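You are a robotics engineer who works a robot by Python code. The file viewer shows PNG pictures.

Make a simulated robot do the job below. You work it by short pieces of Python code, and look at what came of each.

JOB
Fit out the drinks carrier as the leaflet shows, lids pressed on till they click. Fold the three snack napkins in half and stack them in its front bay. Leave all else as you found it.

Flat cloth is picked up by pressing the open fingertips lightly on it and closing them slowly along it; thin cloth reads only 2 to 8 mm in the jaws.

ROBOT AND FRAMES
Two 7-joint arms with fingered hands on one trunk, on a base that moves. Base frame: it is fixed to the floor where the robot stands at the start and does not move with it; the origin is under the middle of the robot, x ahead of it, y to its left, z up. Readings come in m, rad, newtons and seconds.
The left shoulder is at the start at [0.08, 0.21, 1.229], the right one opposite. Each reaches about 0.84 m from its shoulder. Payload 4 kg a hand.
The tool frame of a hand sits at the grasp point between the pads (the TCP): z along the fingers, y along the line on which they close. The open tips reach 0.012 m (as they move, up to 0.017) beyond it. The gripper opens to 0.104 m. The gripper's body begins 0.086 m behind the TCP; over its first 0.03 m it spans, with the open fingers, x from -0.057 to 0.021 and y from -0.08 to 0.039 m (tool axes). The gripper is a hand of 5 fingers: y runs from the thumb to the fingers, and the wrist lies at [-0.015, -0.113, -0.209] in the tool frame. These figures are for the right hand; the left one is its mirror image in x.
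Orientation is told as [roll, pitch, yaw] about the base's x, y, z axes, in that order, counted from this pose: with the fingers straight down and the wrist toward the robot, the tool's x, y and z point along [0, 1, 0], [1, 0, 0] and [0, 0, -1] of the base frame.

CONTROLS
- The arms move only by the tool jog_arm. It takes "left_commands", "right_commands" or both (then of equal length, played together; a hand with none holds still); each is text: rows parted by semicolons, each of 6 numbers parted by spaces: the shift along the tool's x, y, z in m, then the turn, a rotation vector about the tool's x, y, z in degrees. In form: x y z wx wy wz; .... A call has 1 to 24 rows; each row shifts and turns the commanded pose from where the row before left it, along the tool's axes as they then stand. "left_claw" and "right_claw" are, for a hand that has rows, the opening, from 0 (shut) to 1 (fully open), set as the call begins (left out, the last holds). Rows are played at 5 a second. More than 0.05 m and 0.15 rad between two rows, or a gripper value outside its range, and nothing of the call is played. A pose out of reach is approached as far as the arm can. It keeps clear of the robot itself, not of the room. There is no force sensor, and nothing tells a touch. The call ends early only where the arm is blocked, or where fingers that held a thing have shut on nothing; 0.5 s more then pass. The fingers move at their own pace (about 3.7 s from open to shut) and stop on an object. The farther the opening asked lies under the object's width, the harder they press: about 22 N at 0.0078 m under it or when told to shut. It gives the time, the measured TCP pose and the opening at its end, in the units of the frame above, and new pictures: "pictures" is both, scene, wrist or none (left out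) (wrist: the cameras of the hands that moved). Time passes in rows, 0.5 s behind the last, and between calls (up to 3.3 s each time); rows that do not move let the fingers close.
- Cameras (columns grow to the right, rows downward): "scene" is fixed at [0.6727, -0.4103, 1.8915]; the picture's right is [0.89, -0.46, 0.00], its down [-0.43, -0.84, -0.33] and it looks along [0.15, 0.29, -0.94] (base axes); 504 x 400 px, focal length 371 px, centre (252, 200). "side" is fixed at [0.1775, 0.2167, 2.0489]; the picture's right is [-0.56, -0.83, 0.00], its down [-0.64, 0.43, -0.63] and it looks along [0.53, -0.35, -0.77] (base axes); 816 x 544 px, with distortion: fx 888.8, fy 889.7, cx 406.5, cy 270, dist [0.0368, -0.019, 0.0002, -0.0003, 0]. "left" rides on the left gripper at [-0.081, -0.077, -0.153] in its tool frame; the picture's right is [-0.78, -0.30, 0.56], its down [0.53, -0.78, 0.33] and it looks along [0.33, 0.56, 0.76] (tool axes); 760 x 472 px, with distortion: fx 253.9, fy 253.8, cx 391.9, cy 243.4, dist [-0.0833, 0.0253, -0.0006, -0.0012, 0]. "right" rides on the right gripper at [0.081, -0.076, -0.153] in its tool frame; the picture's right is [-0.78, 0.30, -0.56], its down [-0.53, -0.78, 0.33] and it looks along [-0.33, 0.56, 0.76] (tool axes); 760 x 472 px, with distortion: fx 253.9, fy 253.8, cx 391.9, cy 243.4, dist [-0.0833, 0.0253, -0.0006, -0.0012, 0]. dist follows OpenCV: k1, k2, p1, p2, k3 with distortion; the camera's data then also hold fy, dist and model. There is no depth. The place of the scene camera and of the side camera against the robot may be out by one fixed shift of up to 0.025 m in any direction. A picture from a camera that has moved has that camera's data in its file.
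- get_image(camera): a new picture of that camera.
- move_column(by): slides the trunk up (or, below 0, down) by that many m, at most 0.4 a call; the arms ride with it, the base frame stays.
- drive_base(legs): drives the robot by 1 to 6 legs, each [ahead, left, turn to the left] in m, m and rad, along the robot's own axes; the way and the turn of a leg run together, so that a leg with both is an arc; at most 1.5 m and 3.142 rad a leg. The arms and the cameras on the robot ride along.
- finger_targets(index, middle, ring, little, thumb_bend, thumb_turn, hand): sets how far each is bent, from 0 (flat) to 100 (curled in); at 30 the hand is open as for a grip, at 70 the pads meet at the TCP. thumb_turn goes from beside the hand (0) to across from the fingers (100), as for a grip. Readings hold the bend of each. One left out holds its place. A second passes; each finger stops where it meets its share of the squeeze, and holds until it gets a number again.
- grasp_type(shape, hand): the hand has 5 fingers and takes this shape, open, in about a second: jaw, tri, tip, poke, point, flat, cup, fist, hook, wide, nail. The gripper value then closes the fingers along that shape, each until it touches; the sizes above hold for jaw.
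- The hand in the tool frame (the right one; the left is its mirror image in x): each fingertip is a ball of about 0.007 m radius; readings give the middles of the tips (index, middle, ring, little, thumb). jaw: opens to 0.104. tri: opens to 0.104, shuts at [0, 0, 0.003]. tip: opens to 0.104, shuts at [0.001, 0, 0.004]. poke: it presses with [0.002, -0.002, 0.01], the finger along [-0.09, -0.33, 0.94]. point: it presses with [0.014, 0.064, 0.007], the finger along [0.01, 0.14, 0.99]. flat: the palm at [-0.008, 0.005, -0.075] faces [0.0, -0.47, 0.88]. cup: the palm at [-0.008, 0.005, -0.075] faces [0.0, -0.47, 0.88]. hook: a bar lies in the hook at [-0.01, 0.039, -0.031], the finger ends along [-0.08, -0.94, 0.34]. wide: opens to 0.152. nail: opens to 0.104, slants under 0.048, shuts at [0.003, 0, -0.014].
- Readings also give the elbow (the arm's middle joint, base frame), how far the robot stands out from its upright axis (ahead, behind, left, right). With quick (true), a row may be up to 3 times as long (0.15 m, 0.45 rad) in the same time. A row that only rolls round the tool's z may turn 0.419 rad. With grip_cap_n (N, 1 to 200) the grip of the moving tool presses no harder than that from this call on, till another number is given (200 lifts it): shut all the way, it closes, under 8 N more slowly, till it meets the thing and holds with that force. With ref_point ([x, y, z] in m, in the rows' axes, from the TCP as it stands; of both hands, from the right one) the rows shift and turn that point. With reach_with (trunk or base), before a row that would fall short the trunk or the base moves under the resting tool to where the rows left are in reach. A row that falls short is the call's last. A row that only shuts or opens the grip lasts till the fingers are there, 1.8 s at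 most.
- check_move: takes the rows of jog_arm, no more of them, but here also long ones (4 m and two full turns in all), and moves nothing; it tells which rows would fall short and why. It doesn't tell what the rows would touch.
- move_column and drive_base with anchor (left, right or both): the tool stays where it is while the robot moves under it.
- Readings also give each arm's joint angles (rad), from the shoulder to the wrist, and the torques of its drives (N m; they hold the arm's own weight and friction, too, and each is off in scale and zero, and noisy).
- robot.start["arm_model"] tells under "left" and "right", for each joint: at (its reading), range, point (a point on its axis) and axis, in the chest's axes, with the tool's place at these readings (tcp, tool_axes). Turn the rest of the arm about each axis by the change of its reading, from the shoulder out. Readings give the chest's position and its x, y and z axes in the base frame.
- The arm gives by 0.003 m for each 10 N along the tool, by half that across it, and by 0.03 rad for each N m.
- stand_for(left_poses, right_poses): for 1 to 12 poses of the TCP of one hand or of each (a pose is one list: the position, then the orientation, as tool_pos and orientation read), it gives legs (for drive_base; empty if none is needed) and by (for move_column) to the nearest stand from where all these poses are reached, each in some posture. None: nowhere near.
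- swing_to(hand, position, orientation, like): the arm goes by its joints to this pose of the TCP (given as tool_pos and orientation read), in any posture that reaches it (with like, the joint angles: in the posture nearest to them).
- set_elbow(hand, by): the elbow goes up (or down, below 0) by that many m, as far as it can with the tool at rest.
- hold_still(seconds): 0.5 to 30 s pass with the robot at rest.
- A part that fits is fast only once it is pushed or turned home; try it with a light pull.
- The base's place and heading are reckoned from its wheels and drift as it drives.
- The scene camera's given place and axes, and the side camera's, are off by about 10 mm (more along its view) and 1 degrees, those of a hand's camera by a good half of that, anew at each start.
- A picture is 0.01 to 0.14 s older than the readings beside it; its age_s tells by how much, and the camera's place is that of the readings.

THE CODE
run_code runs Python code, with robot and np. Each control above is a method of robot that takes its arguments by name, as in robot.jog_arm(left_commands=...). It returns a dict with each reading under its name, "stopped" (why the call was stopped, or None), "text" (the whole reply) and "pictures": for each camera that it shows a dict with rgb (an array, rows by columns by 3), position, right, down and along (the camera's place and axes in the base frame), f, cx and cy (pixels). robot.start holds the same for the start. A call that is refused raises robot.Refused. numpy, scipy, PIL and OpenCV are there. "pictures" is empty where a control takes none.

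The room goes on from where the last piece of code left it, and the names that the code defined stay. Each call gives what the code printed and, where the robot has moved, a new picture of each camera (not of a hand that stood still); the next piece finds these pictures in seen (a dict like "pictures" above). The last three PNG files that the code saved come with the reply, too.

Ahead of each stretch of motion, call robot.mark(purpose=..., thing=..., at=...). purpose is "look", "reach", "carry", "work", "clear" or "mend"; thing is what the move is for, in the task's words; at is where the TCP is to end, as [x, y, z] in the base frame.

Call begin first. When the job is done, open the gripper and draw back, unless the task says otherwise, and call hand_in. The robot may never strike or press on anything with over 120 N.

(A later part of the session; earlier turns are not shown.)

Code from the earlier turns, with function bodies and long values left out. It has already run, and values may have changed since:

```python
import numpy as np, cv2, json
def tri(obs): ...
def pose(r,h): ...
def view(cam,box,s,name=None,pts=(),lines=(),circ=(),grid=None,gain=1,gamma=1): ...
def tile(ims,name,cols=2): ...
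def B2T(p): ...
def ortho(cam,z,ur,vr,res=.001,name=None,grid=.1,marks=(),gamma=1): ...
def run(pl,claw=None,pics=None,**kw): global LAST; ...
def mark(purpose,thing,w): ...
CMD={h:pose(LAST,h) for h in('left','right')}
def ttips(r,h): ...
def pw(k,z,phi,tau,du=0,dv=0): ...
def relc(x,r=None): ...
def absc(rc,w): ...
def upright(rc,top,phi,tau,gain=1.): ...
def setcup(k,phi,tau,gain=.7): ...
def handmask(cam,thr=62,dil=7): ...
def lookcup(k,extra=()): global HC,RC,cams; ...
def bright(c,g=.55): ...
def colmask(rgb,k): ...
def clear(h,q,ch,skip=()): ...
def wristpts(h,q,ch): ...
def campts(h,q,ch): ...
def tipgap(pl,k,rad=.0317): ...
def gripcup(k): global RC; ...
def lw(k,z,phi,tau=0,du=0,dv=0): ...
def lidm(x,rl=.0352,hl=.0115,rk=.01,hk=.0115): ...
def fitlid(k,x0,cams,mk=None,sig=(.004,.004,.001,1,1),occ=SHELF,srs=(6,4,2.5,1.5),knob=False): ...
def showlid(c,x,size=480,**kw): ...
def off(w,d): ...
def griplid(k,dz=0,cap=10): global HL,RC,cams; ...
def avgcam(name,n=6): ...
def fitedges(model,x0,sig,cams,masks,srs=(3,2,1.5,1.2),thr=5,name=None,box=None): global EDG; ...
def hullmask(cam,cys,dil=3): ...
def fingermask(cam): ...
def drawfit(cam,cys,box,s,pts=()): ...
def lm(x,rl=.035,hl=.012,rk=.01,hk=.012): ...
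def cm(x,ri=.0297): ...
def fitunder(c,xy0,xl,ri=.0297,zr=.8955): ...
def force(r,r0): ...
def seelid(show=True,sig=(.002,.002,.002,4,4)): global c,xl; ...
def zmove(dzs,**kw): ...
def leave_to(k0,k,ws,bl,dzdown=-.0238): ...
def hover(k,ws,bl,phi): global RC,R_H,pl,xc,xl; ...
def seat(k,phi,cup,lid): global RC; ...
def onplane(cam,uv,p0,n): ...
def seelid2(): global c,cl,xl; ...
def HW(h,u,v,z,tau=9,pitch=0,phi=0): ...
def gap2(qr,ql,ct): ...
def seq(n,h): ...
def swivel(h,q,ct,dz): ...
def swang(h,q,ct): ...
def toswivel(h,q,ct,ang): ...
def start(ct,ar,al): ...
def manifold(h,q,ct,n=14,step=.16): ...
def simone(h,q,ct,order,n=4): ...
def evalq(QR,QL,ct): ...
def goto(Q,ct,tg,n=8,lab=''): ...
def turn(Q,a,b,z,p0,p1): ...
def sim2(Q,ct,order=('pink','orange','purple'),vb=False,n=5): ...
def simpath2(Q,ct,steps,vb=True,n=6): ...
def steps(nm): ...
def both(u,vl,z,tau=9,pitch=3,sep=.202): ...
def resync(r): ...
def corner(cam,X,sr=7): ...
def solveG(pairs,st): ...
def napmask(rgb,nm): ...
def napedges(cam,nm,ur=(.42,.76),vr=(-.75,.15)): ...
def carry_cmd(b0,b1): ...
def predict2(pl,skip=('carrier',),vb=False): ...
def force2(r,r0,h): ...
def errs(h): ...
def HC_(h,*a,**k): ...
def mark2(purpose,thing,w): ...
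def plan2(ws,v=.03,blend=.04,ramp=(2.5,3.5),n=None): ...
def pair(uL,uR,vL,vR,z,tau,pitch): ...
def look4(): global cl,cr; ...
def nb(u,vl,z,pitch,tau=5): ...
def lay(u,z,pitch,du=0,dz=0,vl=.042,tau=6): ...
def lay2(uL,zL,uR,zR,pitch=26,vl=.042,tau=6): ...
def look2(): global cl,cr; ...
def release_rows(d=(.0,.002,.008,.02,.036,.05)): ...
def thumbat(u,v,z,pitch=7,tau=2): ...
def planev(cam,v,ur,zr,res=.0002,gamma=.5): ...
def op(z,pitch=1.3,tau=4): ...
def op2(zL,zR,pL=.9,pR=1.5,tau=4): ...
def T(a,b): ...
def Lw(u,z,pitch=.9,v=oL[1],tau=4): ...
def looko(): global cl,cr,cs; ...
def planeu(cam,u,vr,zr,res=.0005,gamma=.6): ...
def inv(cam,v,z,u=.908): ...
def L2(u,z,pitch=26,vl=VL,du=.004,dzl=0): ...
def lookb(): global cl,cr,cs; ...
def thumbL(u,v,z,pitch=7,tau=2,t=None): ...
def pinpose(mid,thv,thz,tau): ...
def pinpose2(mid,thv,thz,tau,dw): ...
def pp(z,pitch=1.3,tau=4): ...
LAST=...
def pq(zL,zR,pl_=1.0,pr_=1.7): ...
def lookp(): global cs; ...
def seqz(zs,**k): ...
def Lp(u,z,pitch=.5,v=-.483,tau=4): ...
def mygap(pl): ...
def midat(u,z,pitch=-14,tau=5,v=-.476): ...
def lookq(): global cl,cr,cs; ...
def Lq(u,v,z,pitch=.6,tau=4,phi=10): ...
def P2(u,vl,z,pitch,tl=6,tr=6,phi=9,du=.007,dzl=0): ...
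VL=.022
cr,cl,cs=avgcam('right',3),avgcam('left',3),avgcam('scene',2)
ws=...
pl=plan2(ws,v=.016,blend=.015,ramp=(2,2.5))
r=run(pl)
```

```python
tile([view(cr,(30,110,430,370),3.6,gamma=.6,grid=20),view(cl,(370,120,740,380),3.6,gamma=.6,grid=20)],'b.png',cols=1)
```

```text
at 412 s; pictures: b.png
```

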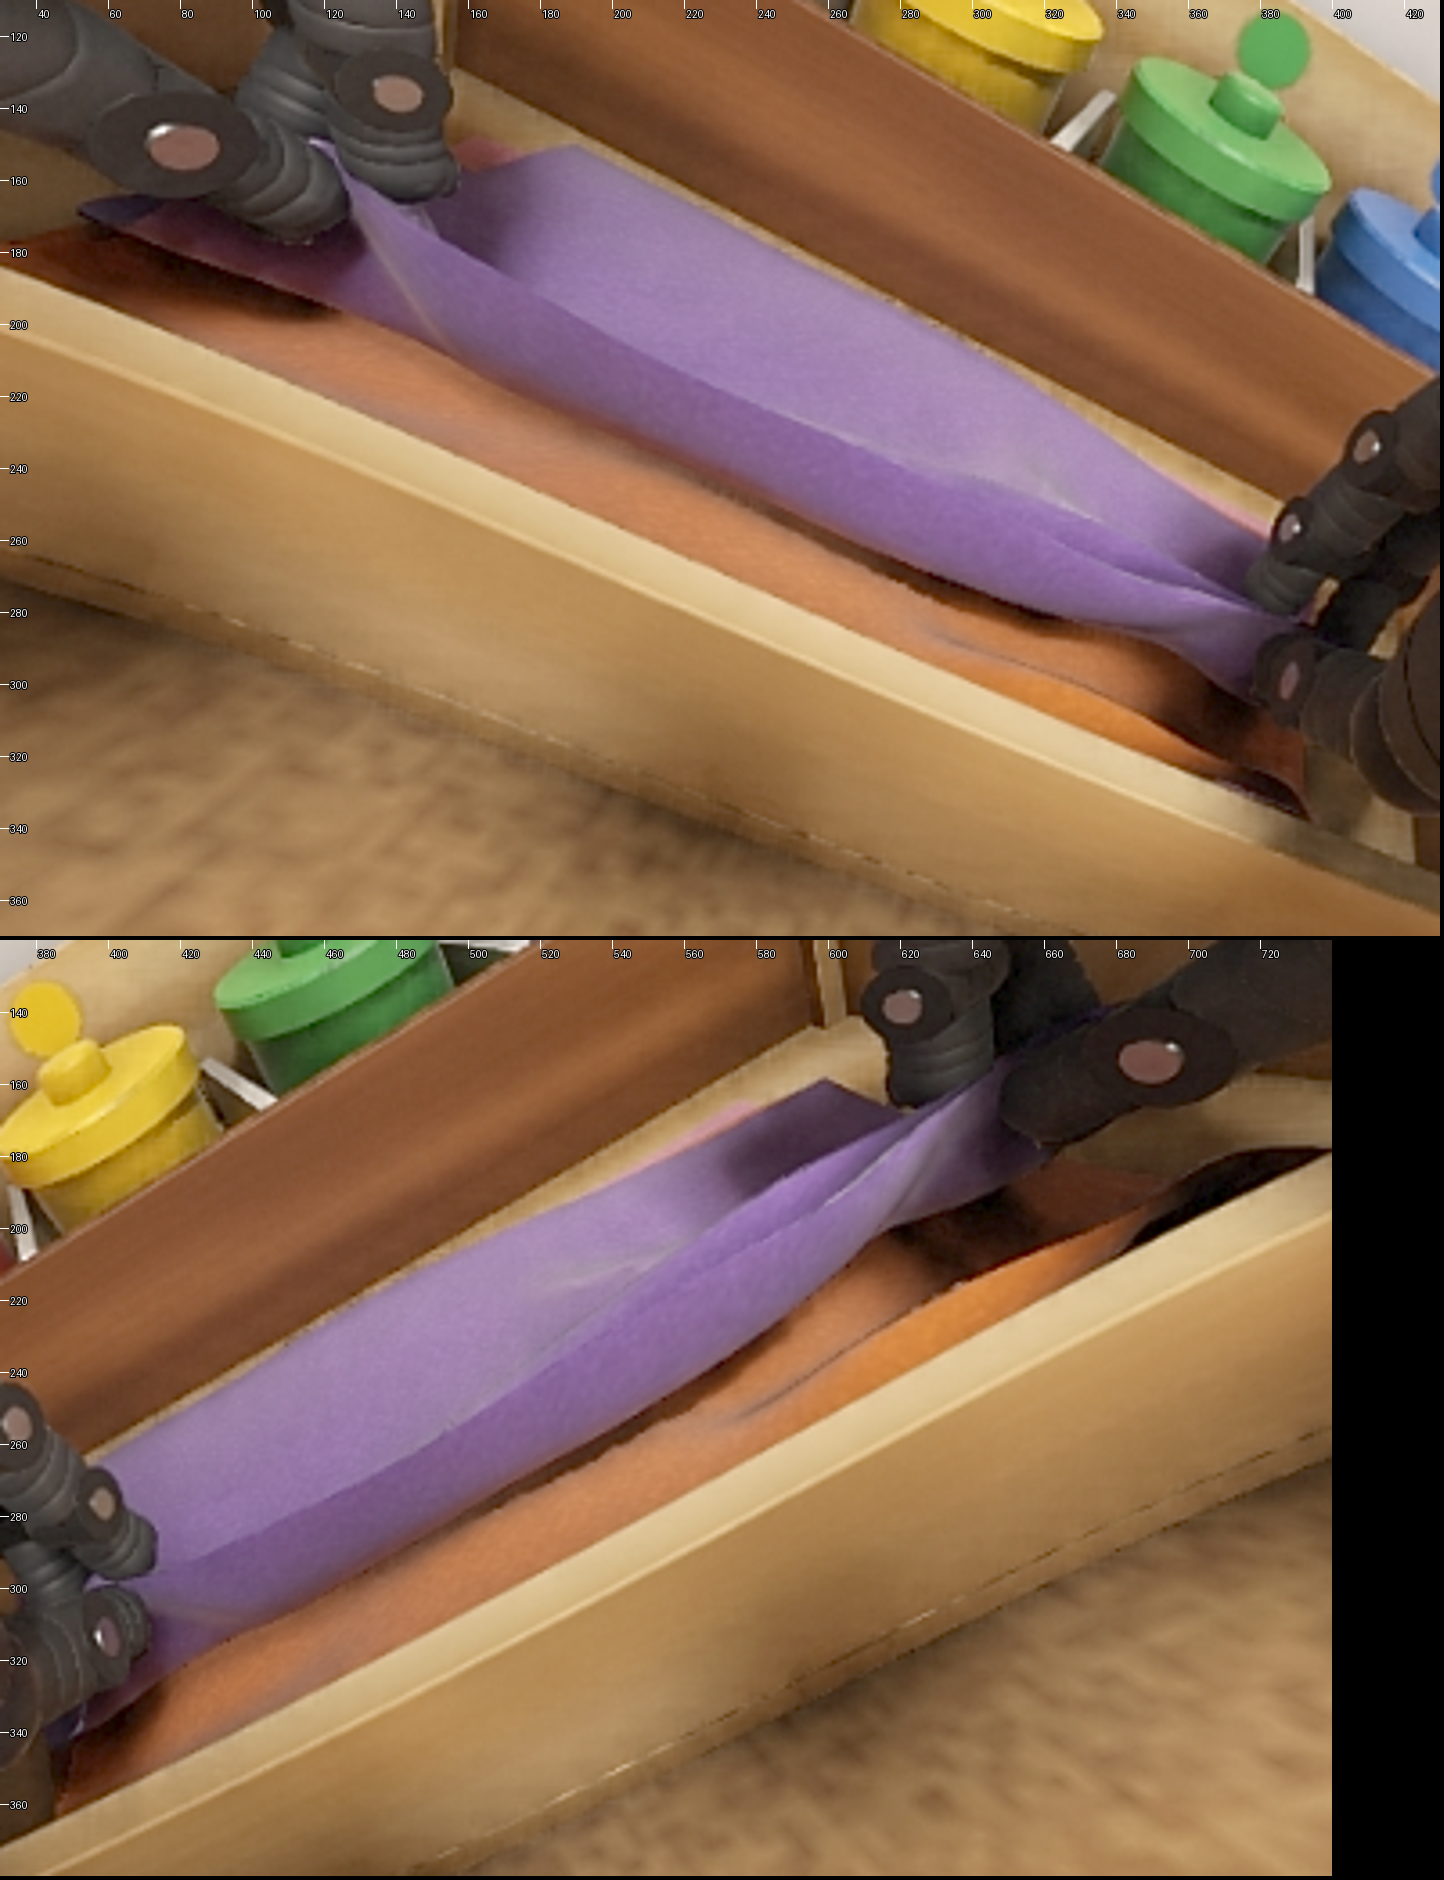

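```python
for c in (cr,cl,cs): print(np.round(B2T(c.pos),3))
cs=avgcam('scene',6); sd=avgcam('side',4); print(np.round(B2T(sd.pos),3))
tile([view(cs,(140,60,240,150),9,gamma=.6,grid=10),view(sd,(60,440,220,544),6,gamma=.6,grid=10)],'b.png',cols=2)
def onplane(c,uv,ax,val):
    d=B2T(c.pos+c.ray(uv)[0])-B2T(c.pos); p=B2T(c.pos); return p+d*(val-p[ax])/d[ax]
for z in (.816,.825,.835,.845,.855):
    print(z,[np.round(onplane(cr,uv,2,z),3) for uv in [(180,192),(240,222),(290,240),(200,213+12)]],[np.round(onplane(cl,uv,2,z),3) for uv in [(450,278),(500,254)]])
```

```text
[ 0.668 -0.105  0.97 ]
[ 0.673 -0.03   0.97 ]
[ 0.417 -0.655  1.894]
frame diff 0.820406746031746
frame diff 2.445784824346405
[0.241 0.133 2.061]
0.816 [array([0.846, 0.003, 0.816]), array([ 0.845, -0.047,  0.816]), array([ 0.852, -0.089,  0.816]), array([ 0.822, -0.028,  0.816])] [array([ 0.845, -0.02 ,  0.816]), array([ 0.841, -0.067,  0.816])]
0.825 [array([ 0.835, -0.004,  0.825]), array([ 0.835, -0.051,  0.825]), array([ 0.842, -0.09 ,  0.825]), array([ 0.813, -0.033,  0.825])] [array([ 0.835, -0.02 ,  0.825]), array([ 0.831, -0.065,  0.825])]
0.835 [array([ 0.824, -0.011,  0.835]), array([ 0.823, -0.054,  0.835]), array([ 0.83 , -0.091,  0.835]), array([ 0.803, -0.038,  0.835])] [array([ 0.824, -0.021,  0.835]), array([ 0.82 , -0.062,  0.835])]
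0.845 [array([ 0.812, -0.018,  0.845]), array([ 0.812, -0.058,  0.845]), array([ 0.818, -0.092,  0.845]), array([ 0.793, -0.043,  0.845])] [array([ 0.813, -0.022,  0.845]), array([ 0.809, -0.06 ,  0.845])]
0.855 [array([ 0.801, -0.025,  0.855]), array([ 0.8  , -0.062,  0.855]), array([ 0.806, -0.093,  0.855]), array([ 0.783, -0.048,  0.855])] [array([ 0.802, -0.022,  0.855]), array([ 0.798, -0.057,  0.855])]
at 412 s; pictures: b.png
```

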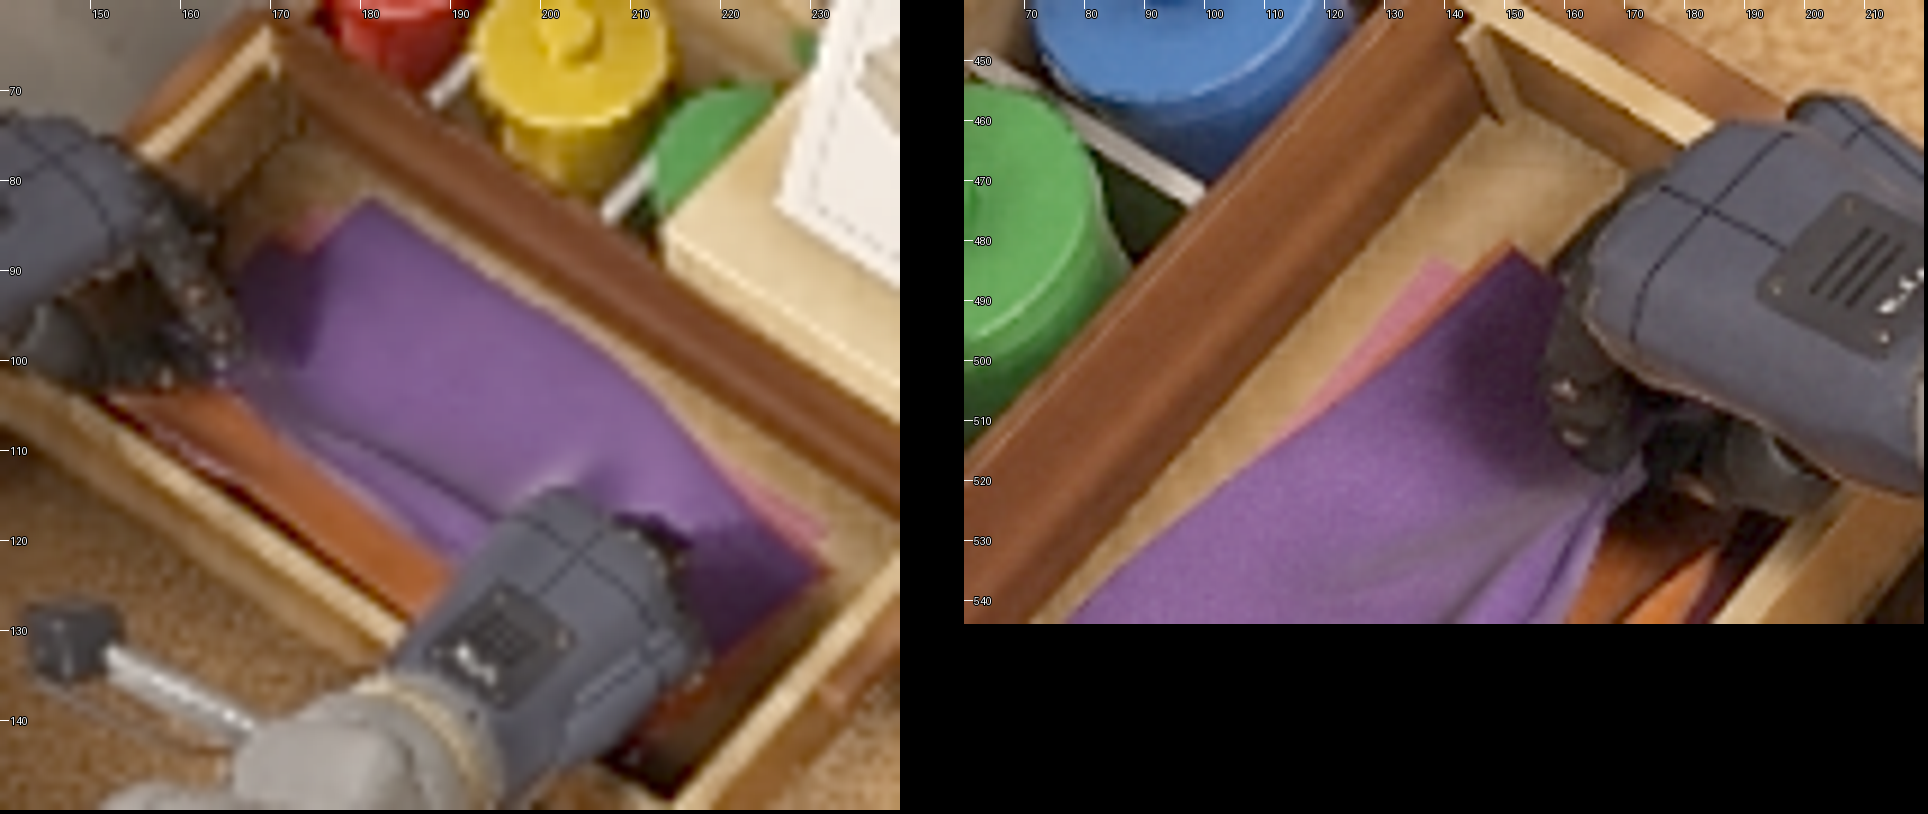

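```python
w={'left':HW('left',.801,.026,.865,7,26,7),'right':HW('right',.807,-.1745,.860,7,26)}
pl=plan2([w],v=.014,blend=.01,ramp=(1.5,2)); predict2(pl,skip=()); print(mygap(pl))
```

```text
left rows 3 dmax 0.375 q [ 0.13  0.    0.25  1.72  0.3  -0.65 -0.2 ] elb [0.32 0.08 0.94] (0.046, 'palm', 'carrier', 0)
right rows 3 dmax 0.506 q [-0.6   0.55 -0.03  1.03 -0.35 -0.52  0.55] elb [ 0.32 -0.28  0.97] (0.045, 'palm', 'carrier', 0)
ikerr 0.0 gap (0.02, 'cam', 'cam', 0) cams 0.028
(0.02, 'cam', 'cam')
at 412 s; pictures: none, as the robot has not moved
```

```python
mark('work','purple napkin',w['left'])
r=run(pl); print(r['stopped'])
lookb()
tile([view(cr,(30,110,430,370),3,gamma=.6,grid=20),view(cl,(370,120,740,380),3,gamma=.6,grid=20)],'b.png',cols=1)
```

```text
left t 413.6 uvz [0.8001 0.025  0.8651] err mm [-0.7 -0.3 -0.3] deg [-0.13 -0.21  0.06] grip 0.0 q [ 0.14 -0.01  0.26  1.73  0.31 -0.64 -0.21] elb [0.31 0.08 0.94] chest z 1.2373
right t 413.6 uvz [ 0.8066 -0.1742  0.8598] err mm [-0.4  0.4 -0.1] deg [ 0.02  0.07 -0.07] grip 0.0022 q [-0.61  0.55 -0.03  1.04 -0.36 -0.52  0.56] elb [ 0.32 -0.28  0.97] chest z 1.2373
None
frame diff 4.927563745168005
frame diff 8.069252713351174
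frame diff 0.8203703703703704
at 414 s; pictures: scene, right, left, side, a.png, b.png
```

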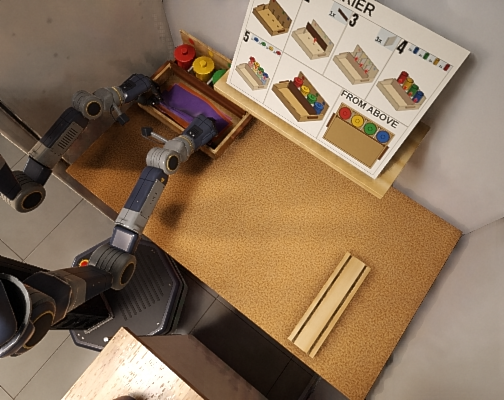

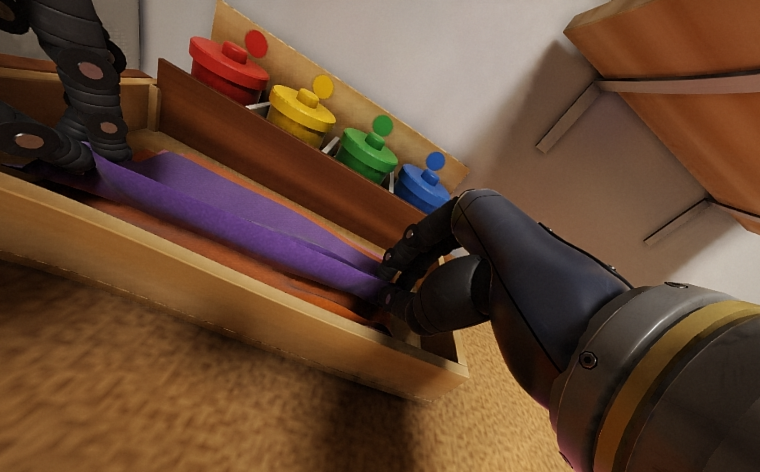

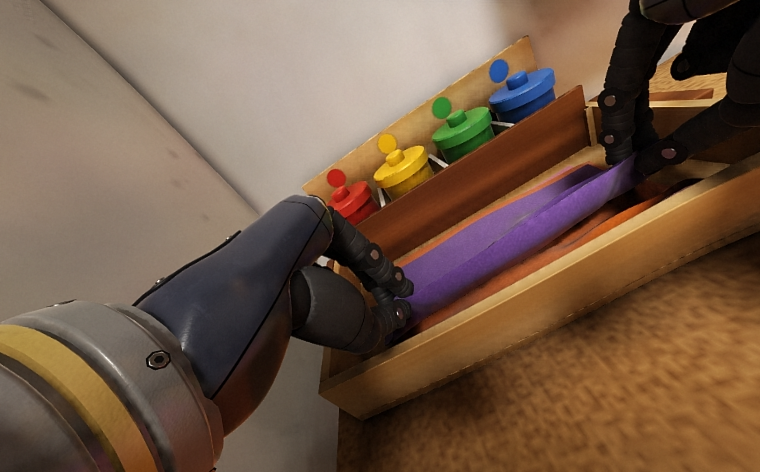

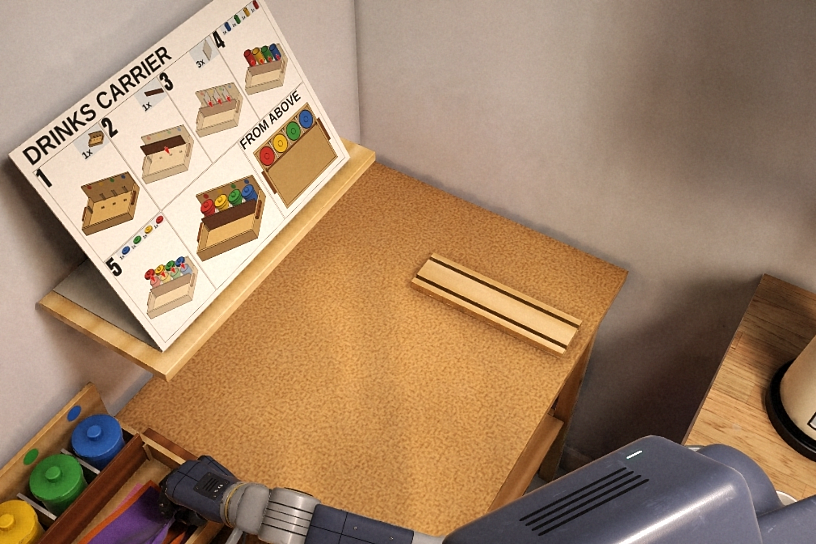

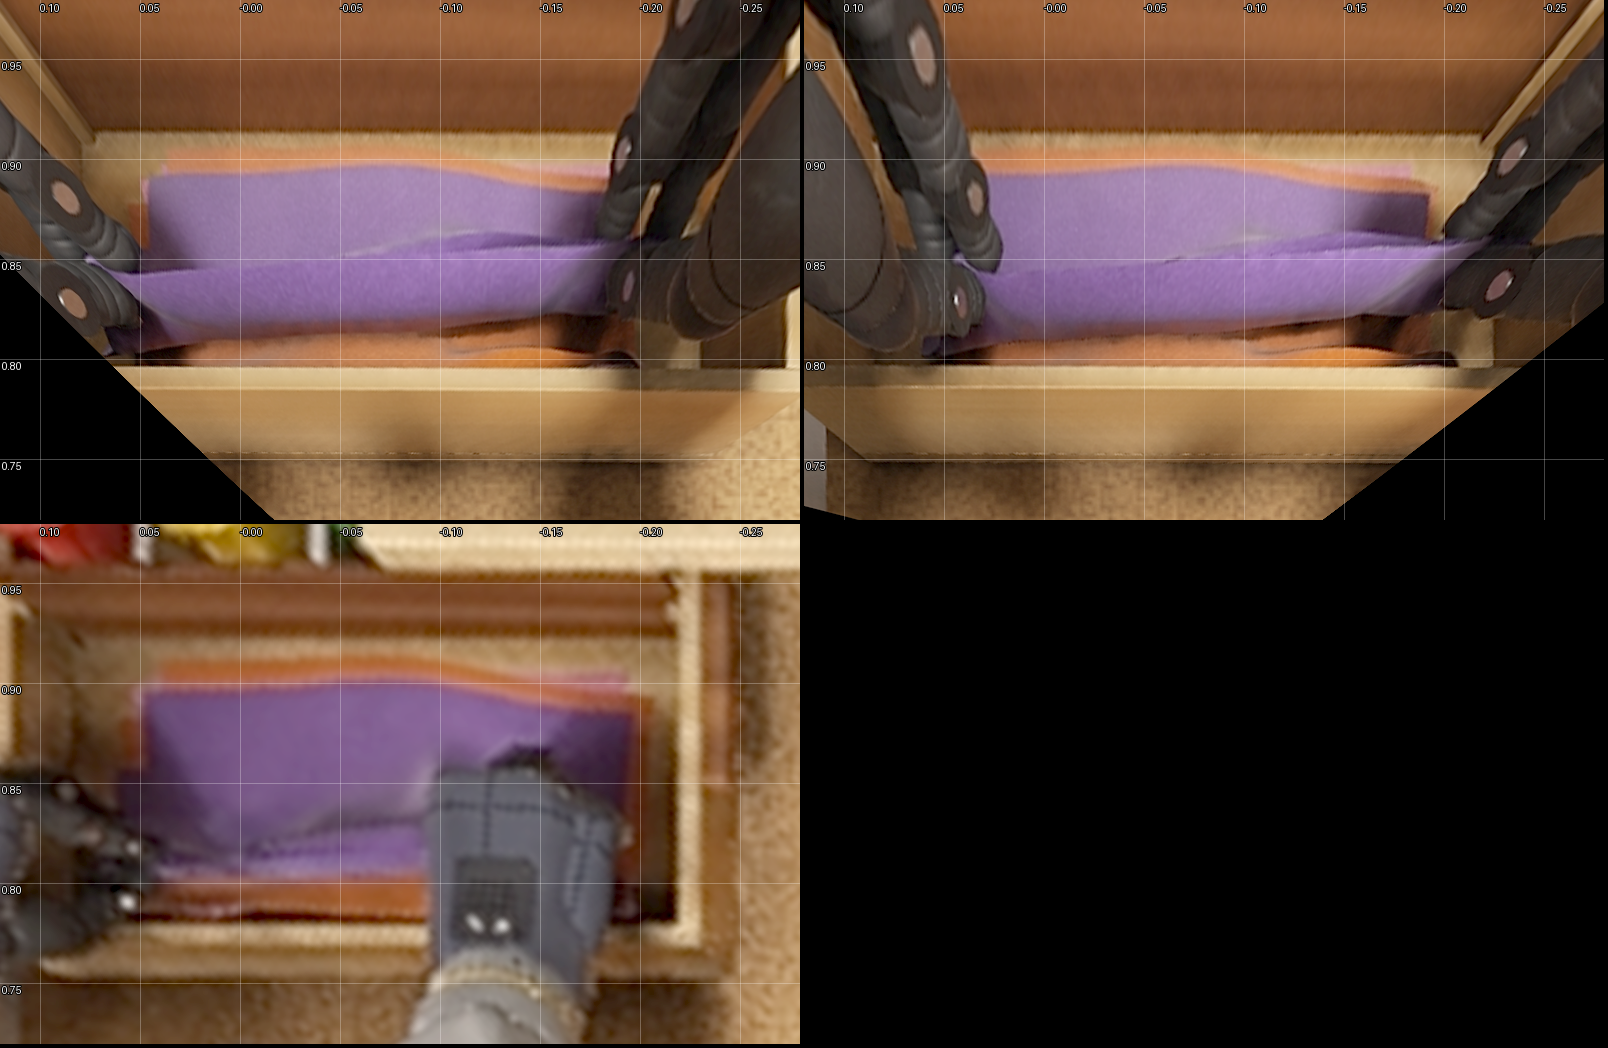

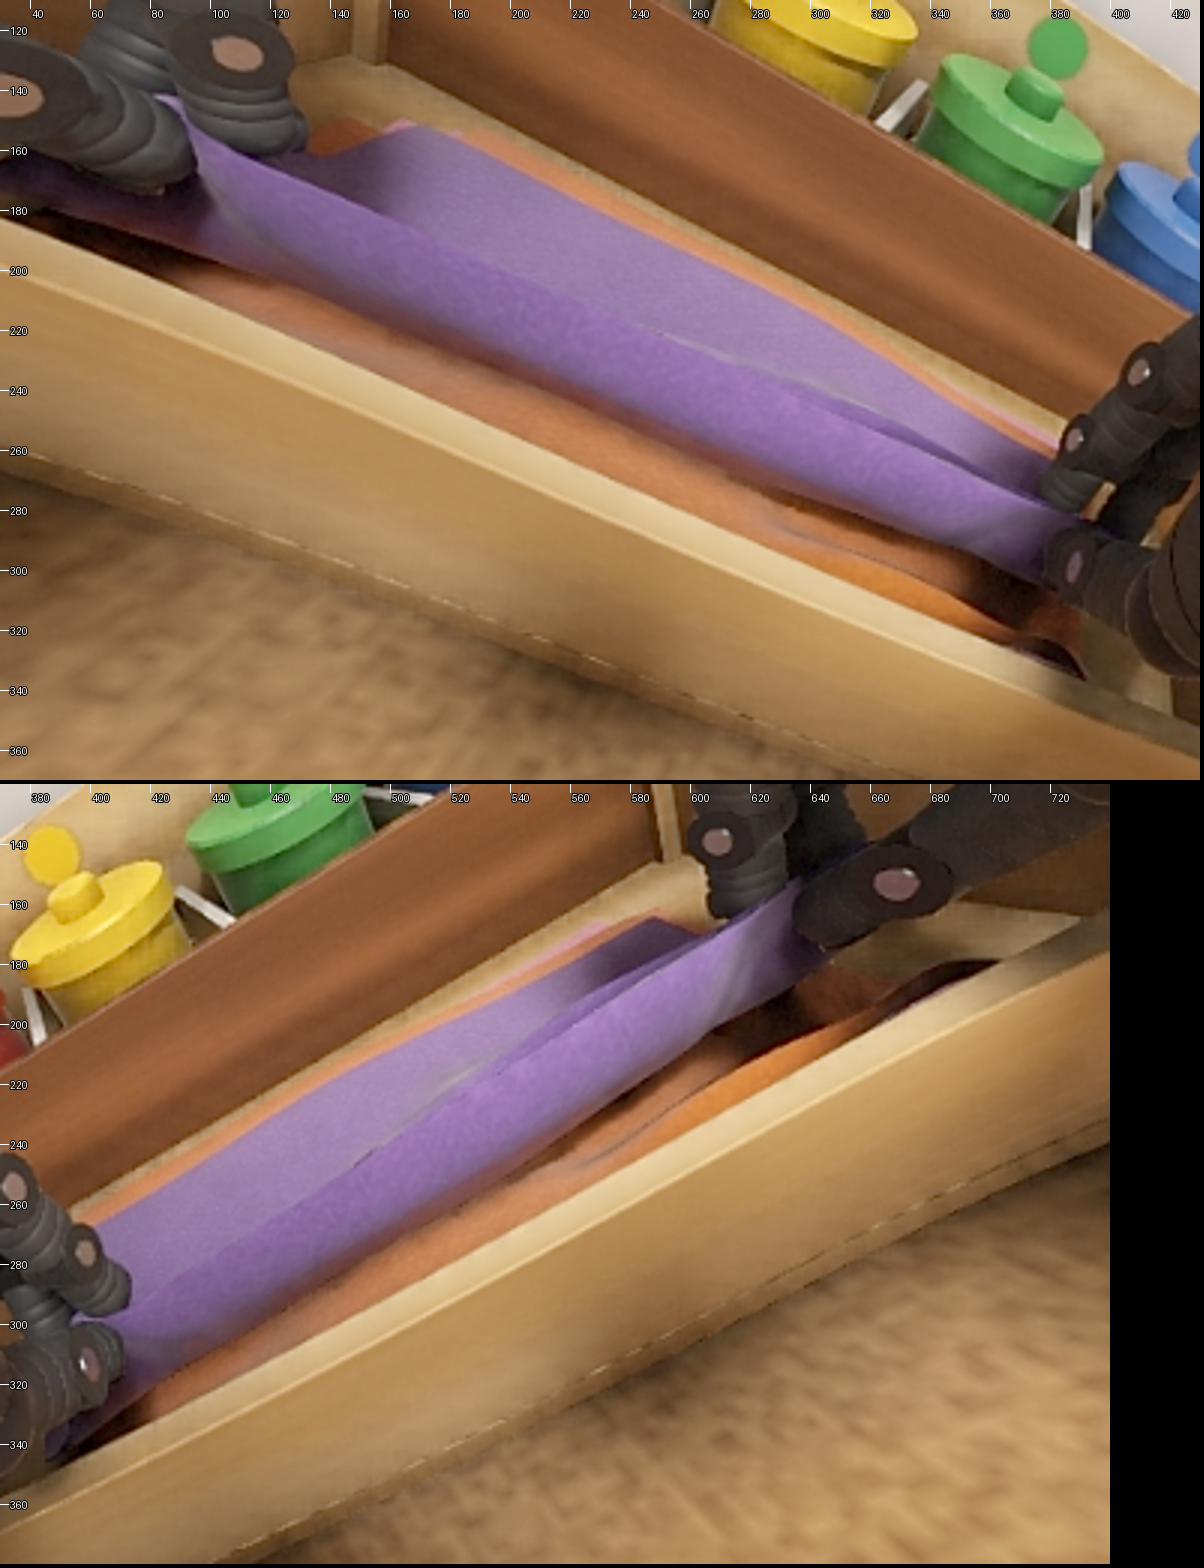

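```python
def P3(uL,zL,uR,zR,pitch,vl=.022,d=.199):
    dv=np.sqrt(d*d-(uL-uR)**2-(zL-zR)**2)
    return {'left':HW('left',uL,vl,zL,7,pitch,7),'right':HW('right',uR,vl-dv,zR,7,pitch)}
ws=[P3(.826,.900,.828,.892,26.5,.025,.2),P3(.852,.945,.855,.930,27.5,.024),P3(.872,.982,.872,.961,29,.022),P3(.926,.982,.912,.961,30,.021)]
pl=plan2(ws,v=.024,blend=.025,ramp=(2,3)); predict2(pl); print(mygap(pl))
```

```text
left rows 11 dmax 0.412 q [ 0.18  0.5   0.26  1.5   0.19 -0.85 -0.2 ] elb [0.46 0.05 0.97] (0.058, 'elbow', 'cab', 2)
right rows 11 dmax 0.556 q [-0.56  0.96 -0.04  0.65 -0.31 -0.47  0.5 ] elb [ 0.42 -0.27  1.05] (0.03, 'link', 'shelf', 10)
ikerr 0.0 gap (0.022, 'cam', 'cam', 8) cams 0.032
(0.022, 'cam', 'cam')
at 414 s; pictures: none, as the robot has not moved
```

```python
mark('mend','purple napkin',ws[-1]['right'])
r=run(pl); print(r['stopped'])
cr,cl,cs=avgcam('right',3),avgcam('left',3),avgcam('scene',2)
tile([planeu(c,.912,(-.26,.12),(.79,1.0)) for c in (cr,cl)]+[ortho(cs,.83,(.72,.98),(-.28,.12),res=.0005,grid=.05,gamma=.6)],'a.png',cols=2)
```

```text
left t 416.2 uvz [0.925  0.0208 0.9822] err mm [-0.8  0.5 -0.2] deg [-0.11 -0.03 -0.05] grip 0.0 q [ 0.19  0.49  0.26  1.52  0.21 -0.86 -0.2 ] elb [0.46 0.05 0.96] chest z 1.2373
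right t 416.2 uvz [ 0.912  -0.1763  0.9604] err mm [ 0.1  0.2 -0.5] deg [-0.24 -0.02  0.01] grip 0.0022 q [-0.57  0.95 -0.04  0.67 -0.32 -0.48  0.51] elb [ 0.41 -0.27  1.05] chest z 1.2373
None
frame diff 6.376741376746952
frame diff 13.222629534641689
frame diff 0.8843964947089947
at 417 s; pictures: scene, right, left, side, a.png
```

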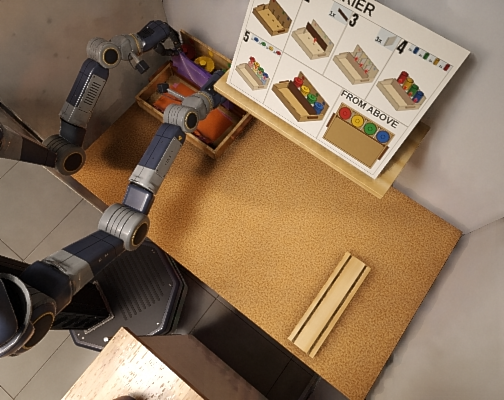

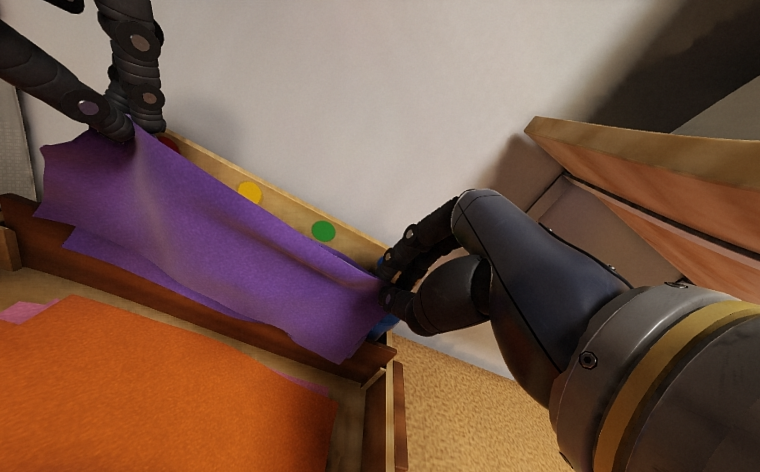

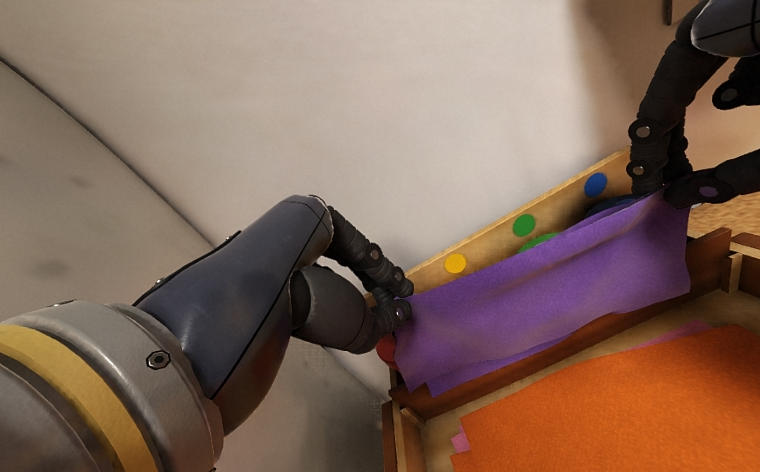

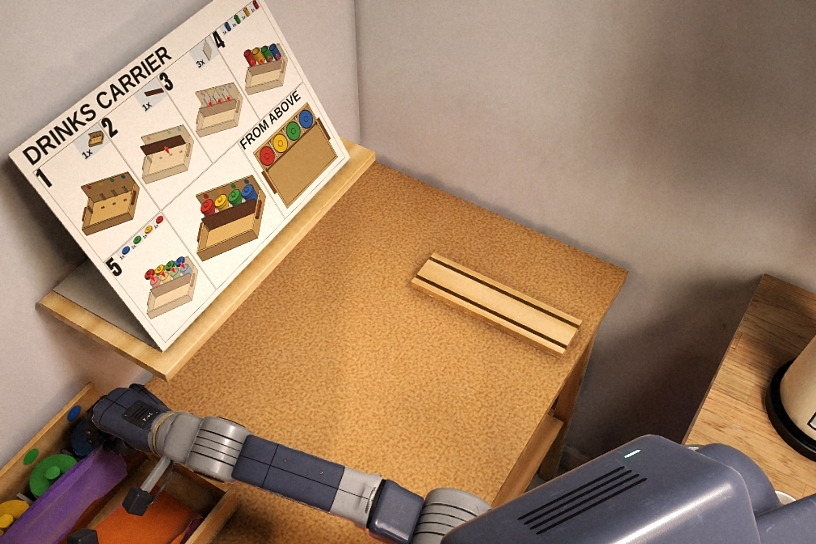

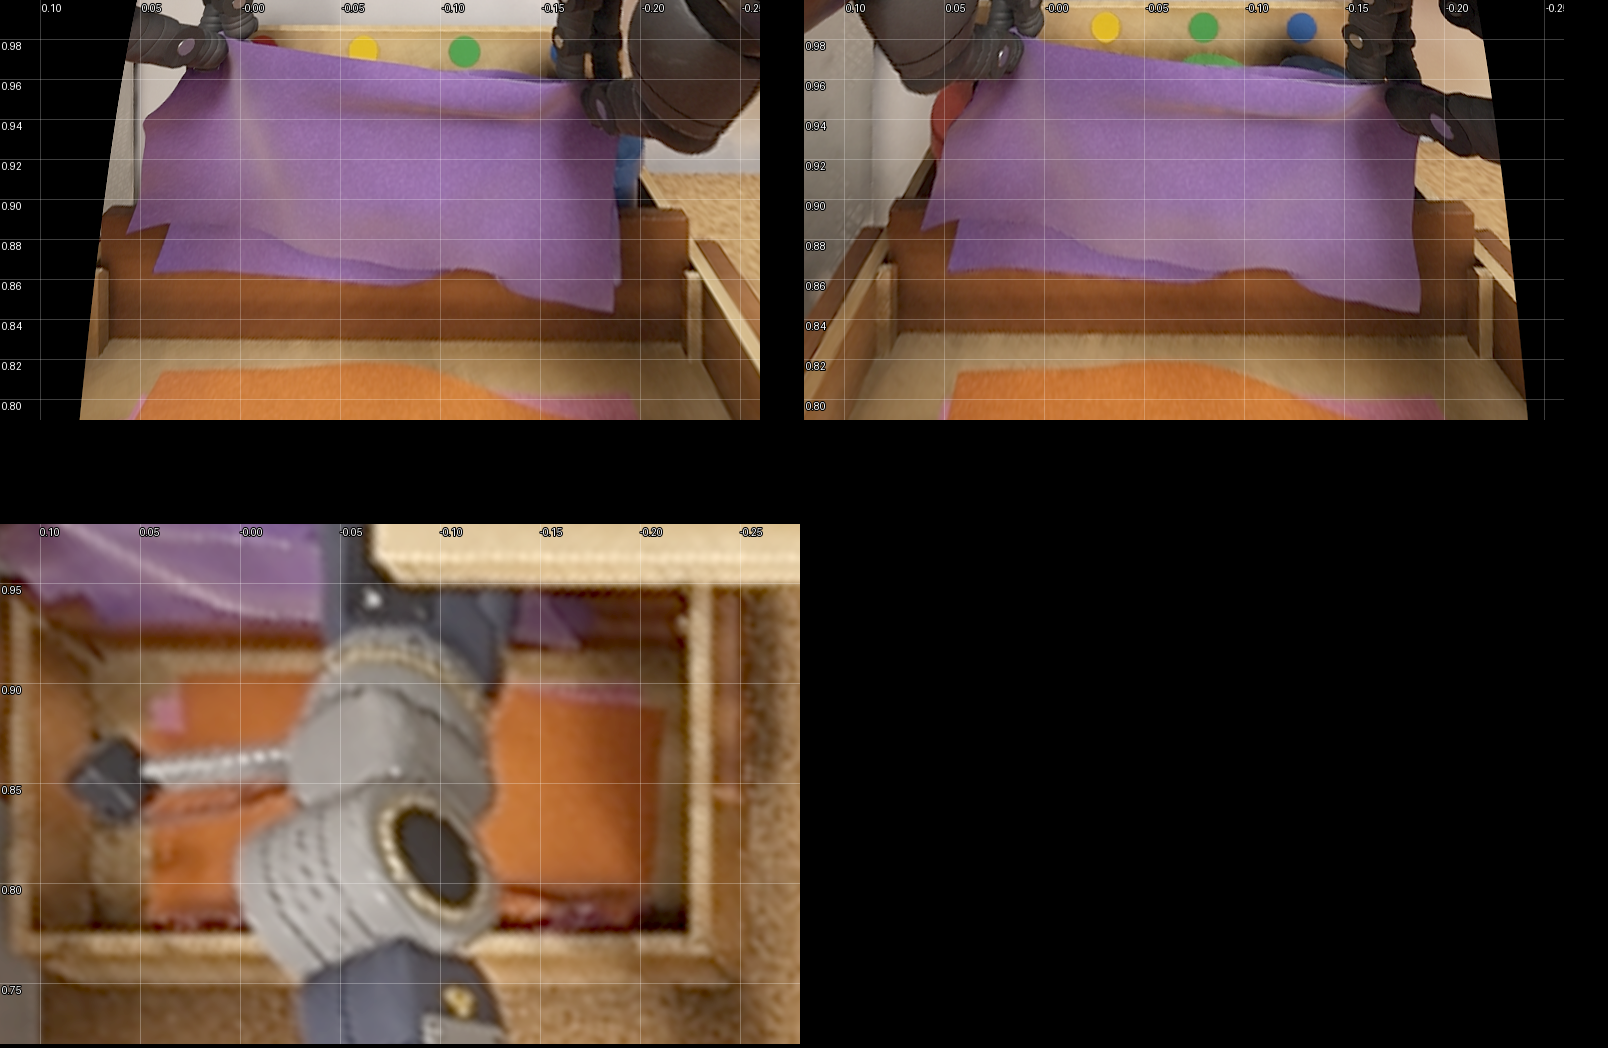

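```python
tile([view(cr,(10,90,420,390),3.2,gamma=.6,grid=20),view(cl,(360,160,720,430),3.2,gamma=.6,grid=20)],'b.png',cols=1)
```

```text
at 417 s; pictures: b.png
```

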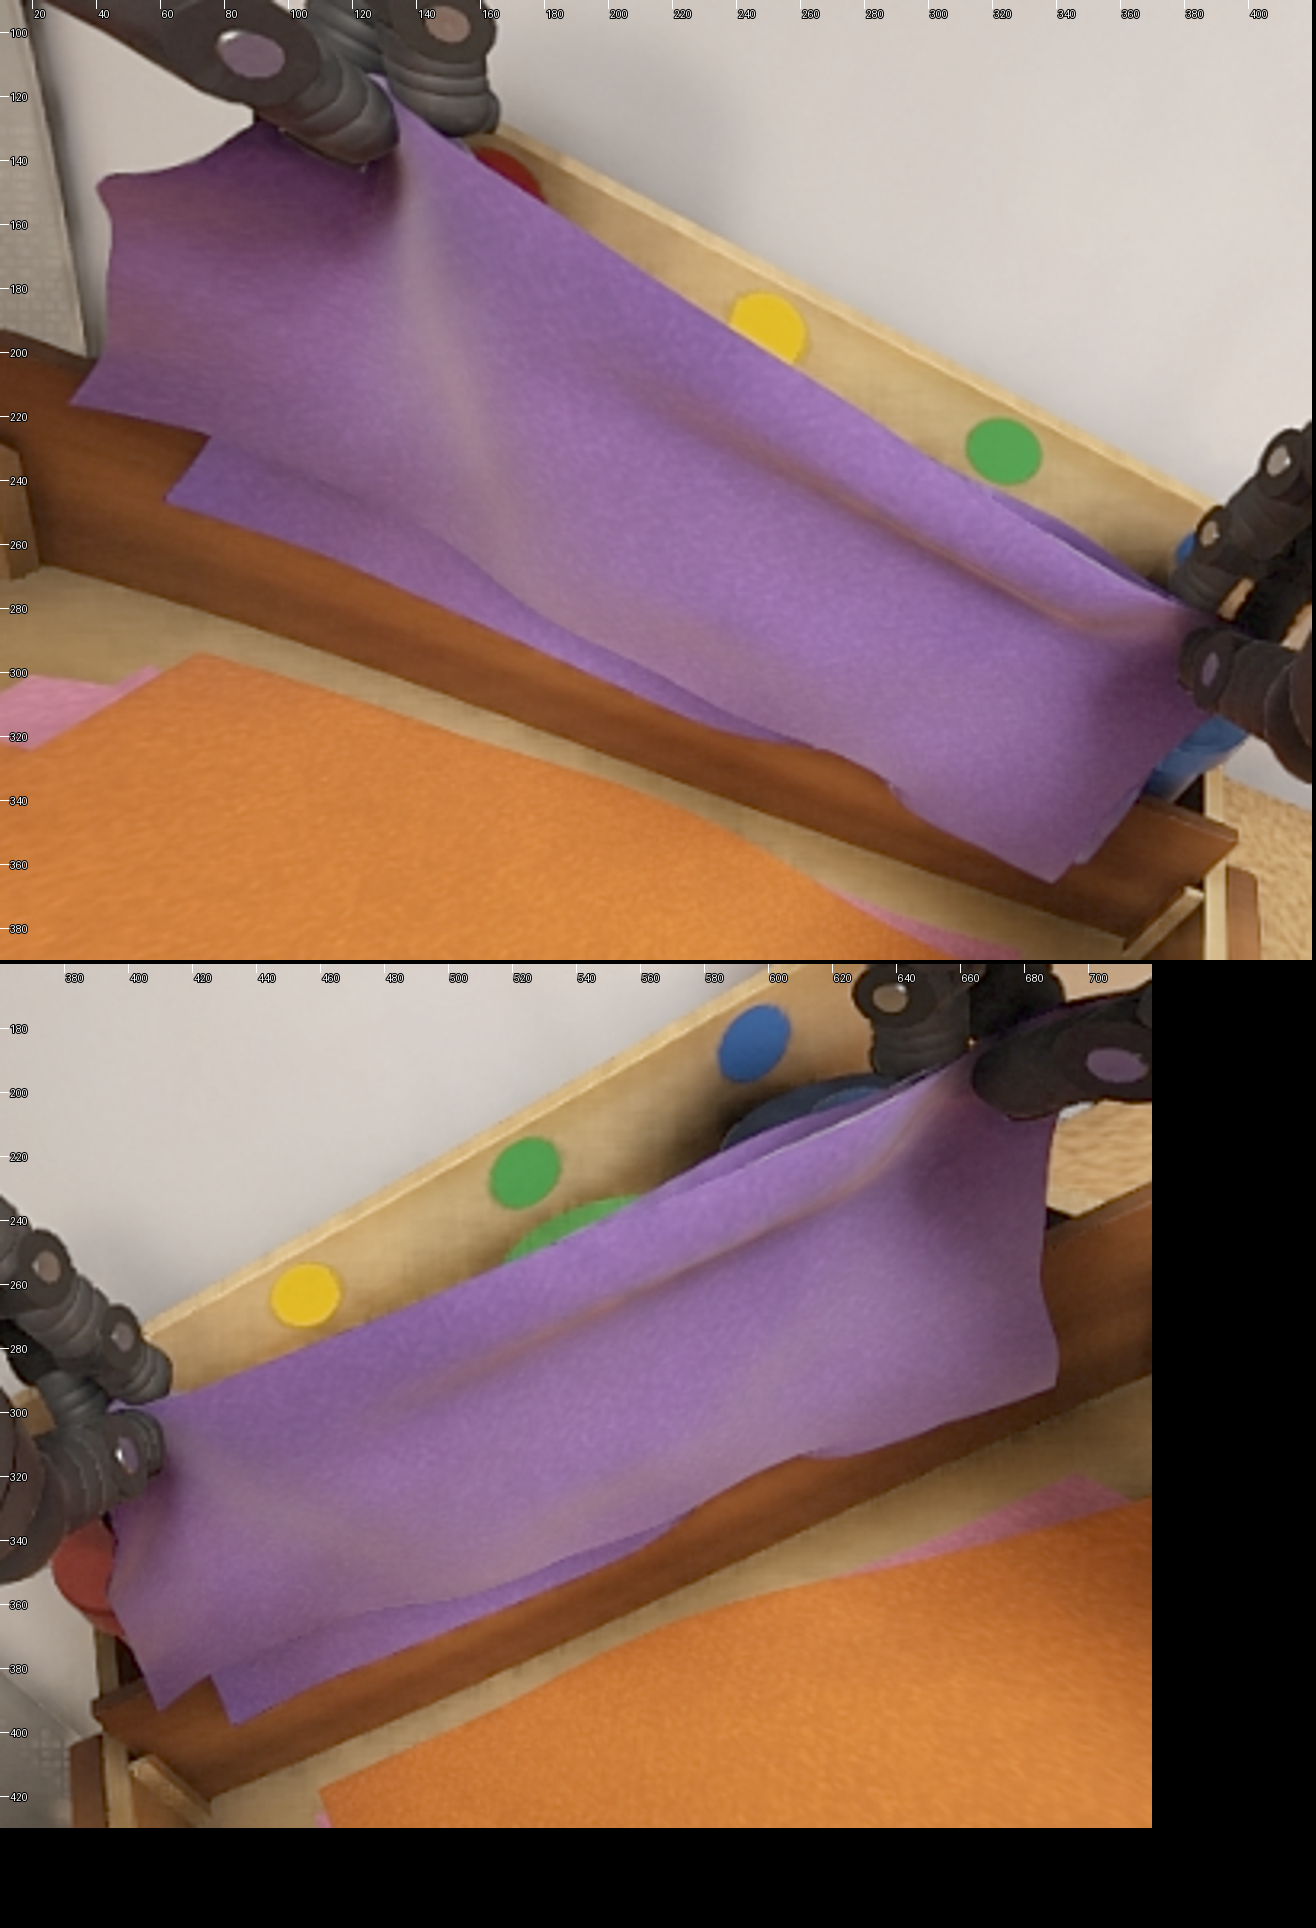

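```python
for n,a,b in [('nearL',(31.5,216),(410,393)),('farL',(61.5,246),(433,397.5)),('bump',(40,147),(394,357)),('nearR',(339,365.5),(690,291.5)),('notch',(288,336),(611,313)),('orangeL',(72,294),(459.5,417))]:
    X,e=tri([(cr,np.array(a)),(cl,np.array(b))]); print(n,np.round(B2T(X),3),e)
```

```text
nearL [0.921 0.067 0.873] [-0.1  0.1 -0.  -0.2]
farL [0.92  0.052 0.853] [-0.3  0.4 -0.1 -0.8]
bump [0.907 0.044 0.942] [-0.5  0.8 -0.2 -1.5]
nearR [ 0.909 -0.184  0.849] [ 0. -0.  0.  0.]
notch [ 0.924 -0.13   0.845] [ 0.2 -0.2  0.   0.3]
orangeL [0.919 0.046 0.803] [ 0. -0.  0.  0.]
at 417 s; pictures: none, as the robot has not moved
```

```python
ws=[P3(.924,.953,.914,.942,29,.021),P3(.912,.923,.907,.920,28,.022),P3(.884,.904,.881,.902,27.5,.023),P3(.850,.880,.848,.879,26.5,.024),P3(.818,.852,.816,.851,26,.024)]
pl=plan2(ws,v=.016,blend=.015,ramp=(2,2.5)); predict2(pl); print(mygap(pl))
mark('carry','purple napkin',ws[-1]['right'])
r=run(pl); print(r['stopped'])
lookb()
```

```text
left rows 14 dmax 0.421 q [ 0.15  0.05  0.25  1.63  0.31 -0.61 -0.23] elb [0.33 0.07 0.94] (0.057, 'elbow', 'cab', 9)
right rows 14 dmax 0.564 q [-0.6   0.58 -0.03  0.96 -0.37 -0.47  0.57] elb [ 0.33 -0.28  0.98] (0.03, 'link', 'shelf', 0)
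ikerr 0.0 gap (0.02, 'cam', 'cam', 1) cams 0.029
(0.02, 'cam', 'cam')
left t 419.9 uvz [0.8171 0.0231 0.8522] err mm [-0.7 -0.2 -0.2] deg [-0.11  0.02  0.18] grip 0.0 q [ 0.15  0.04  0.24  1.64  0.32 -0.61 -0.23] elb [0.33 0.07 0.94] chest z 1.2373
right t 419.9 uvz [ 0.8163 -0.1748  0.8505] err mm [ 0.3  0.3 -0.4] deg [-0.16 -0.21 -0.03] grip 0.0022 q [-0.61  0.58 -0.02  0.96 -0.38 -0.47  0.58] elb [ 0.33 -0.28  0.98] chest z 1.2373
None
frame diff 5.917105263157895
frame diff 8.754049583705026
frame diff 0.819333664021164
at 420 s; pictures: scene, right, left, side, a.png
```

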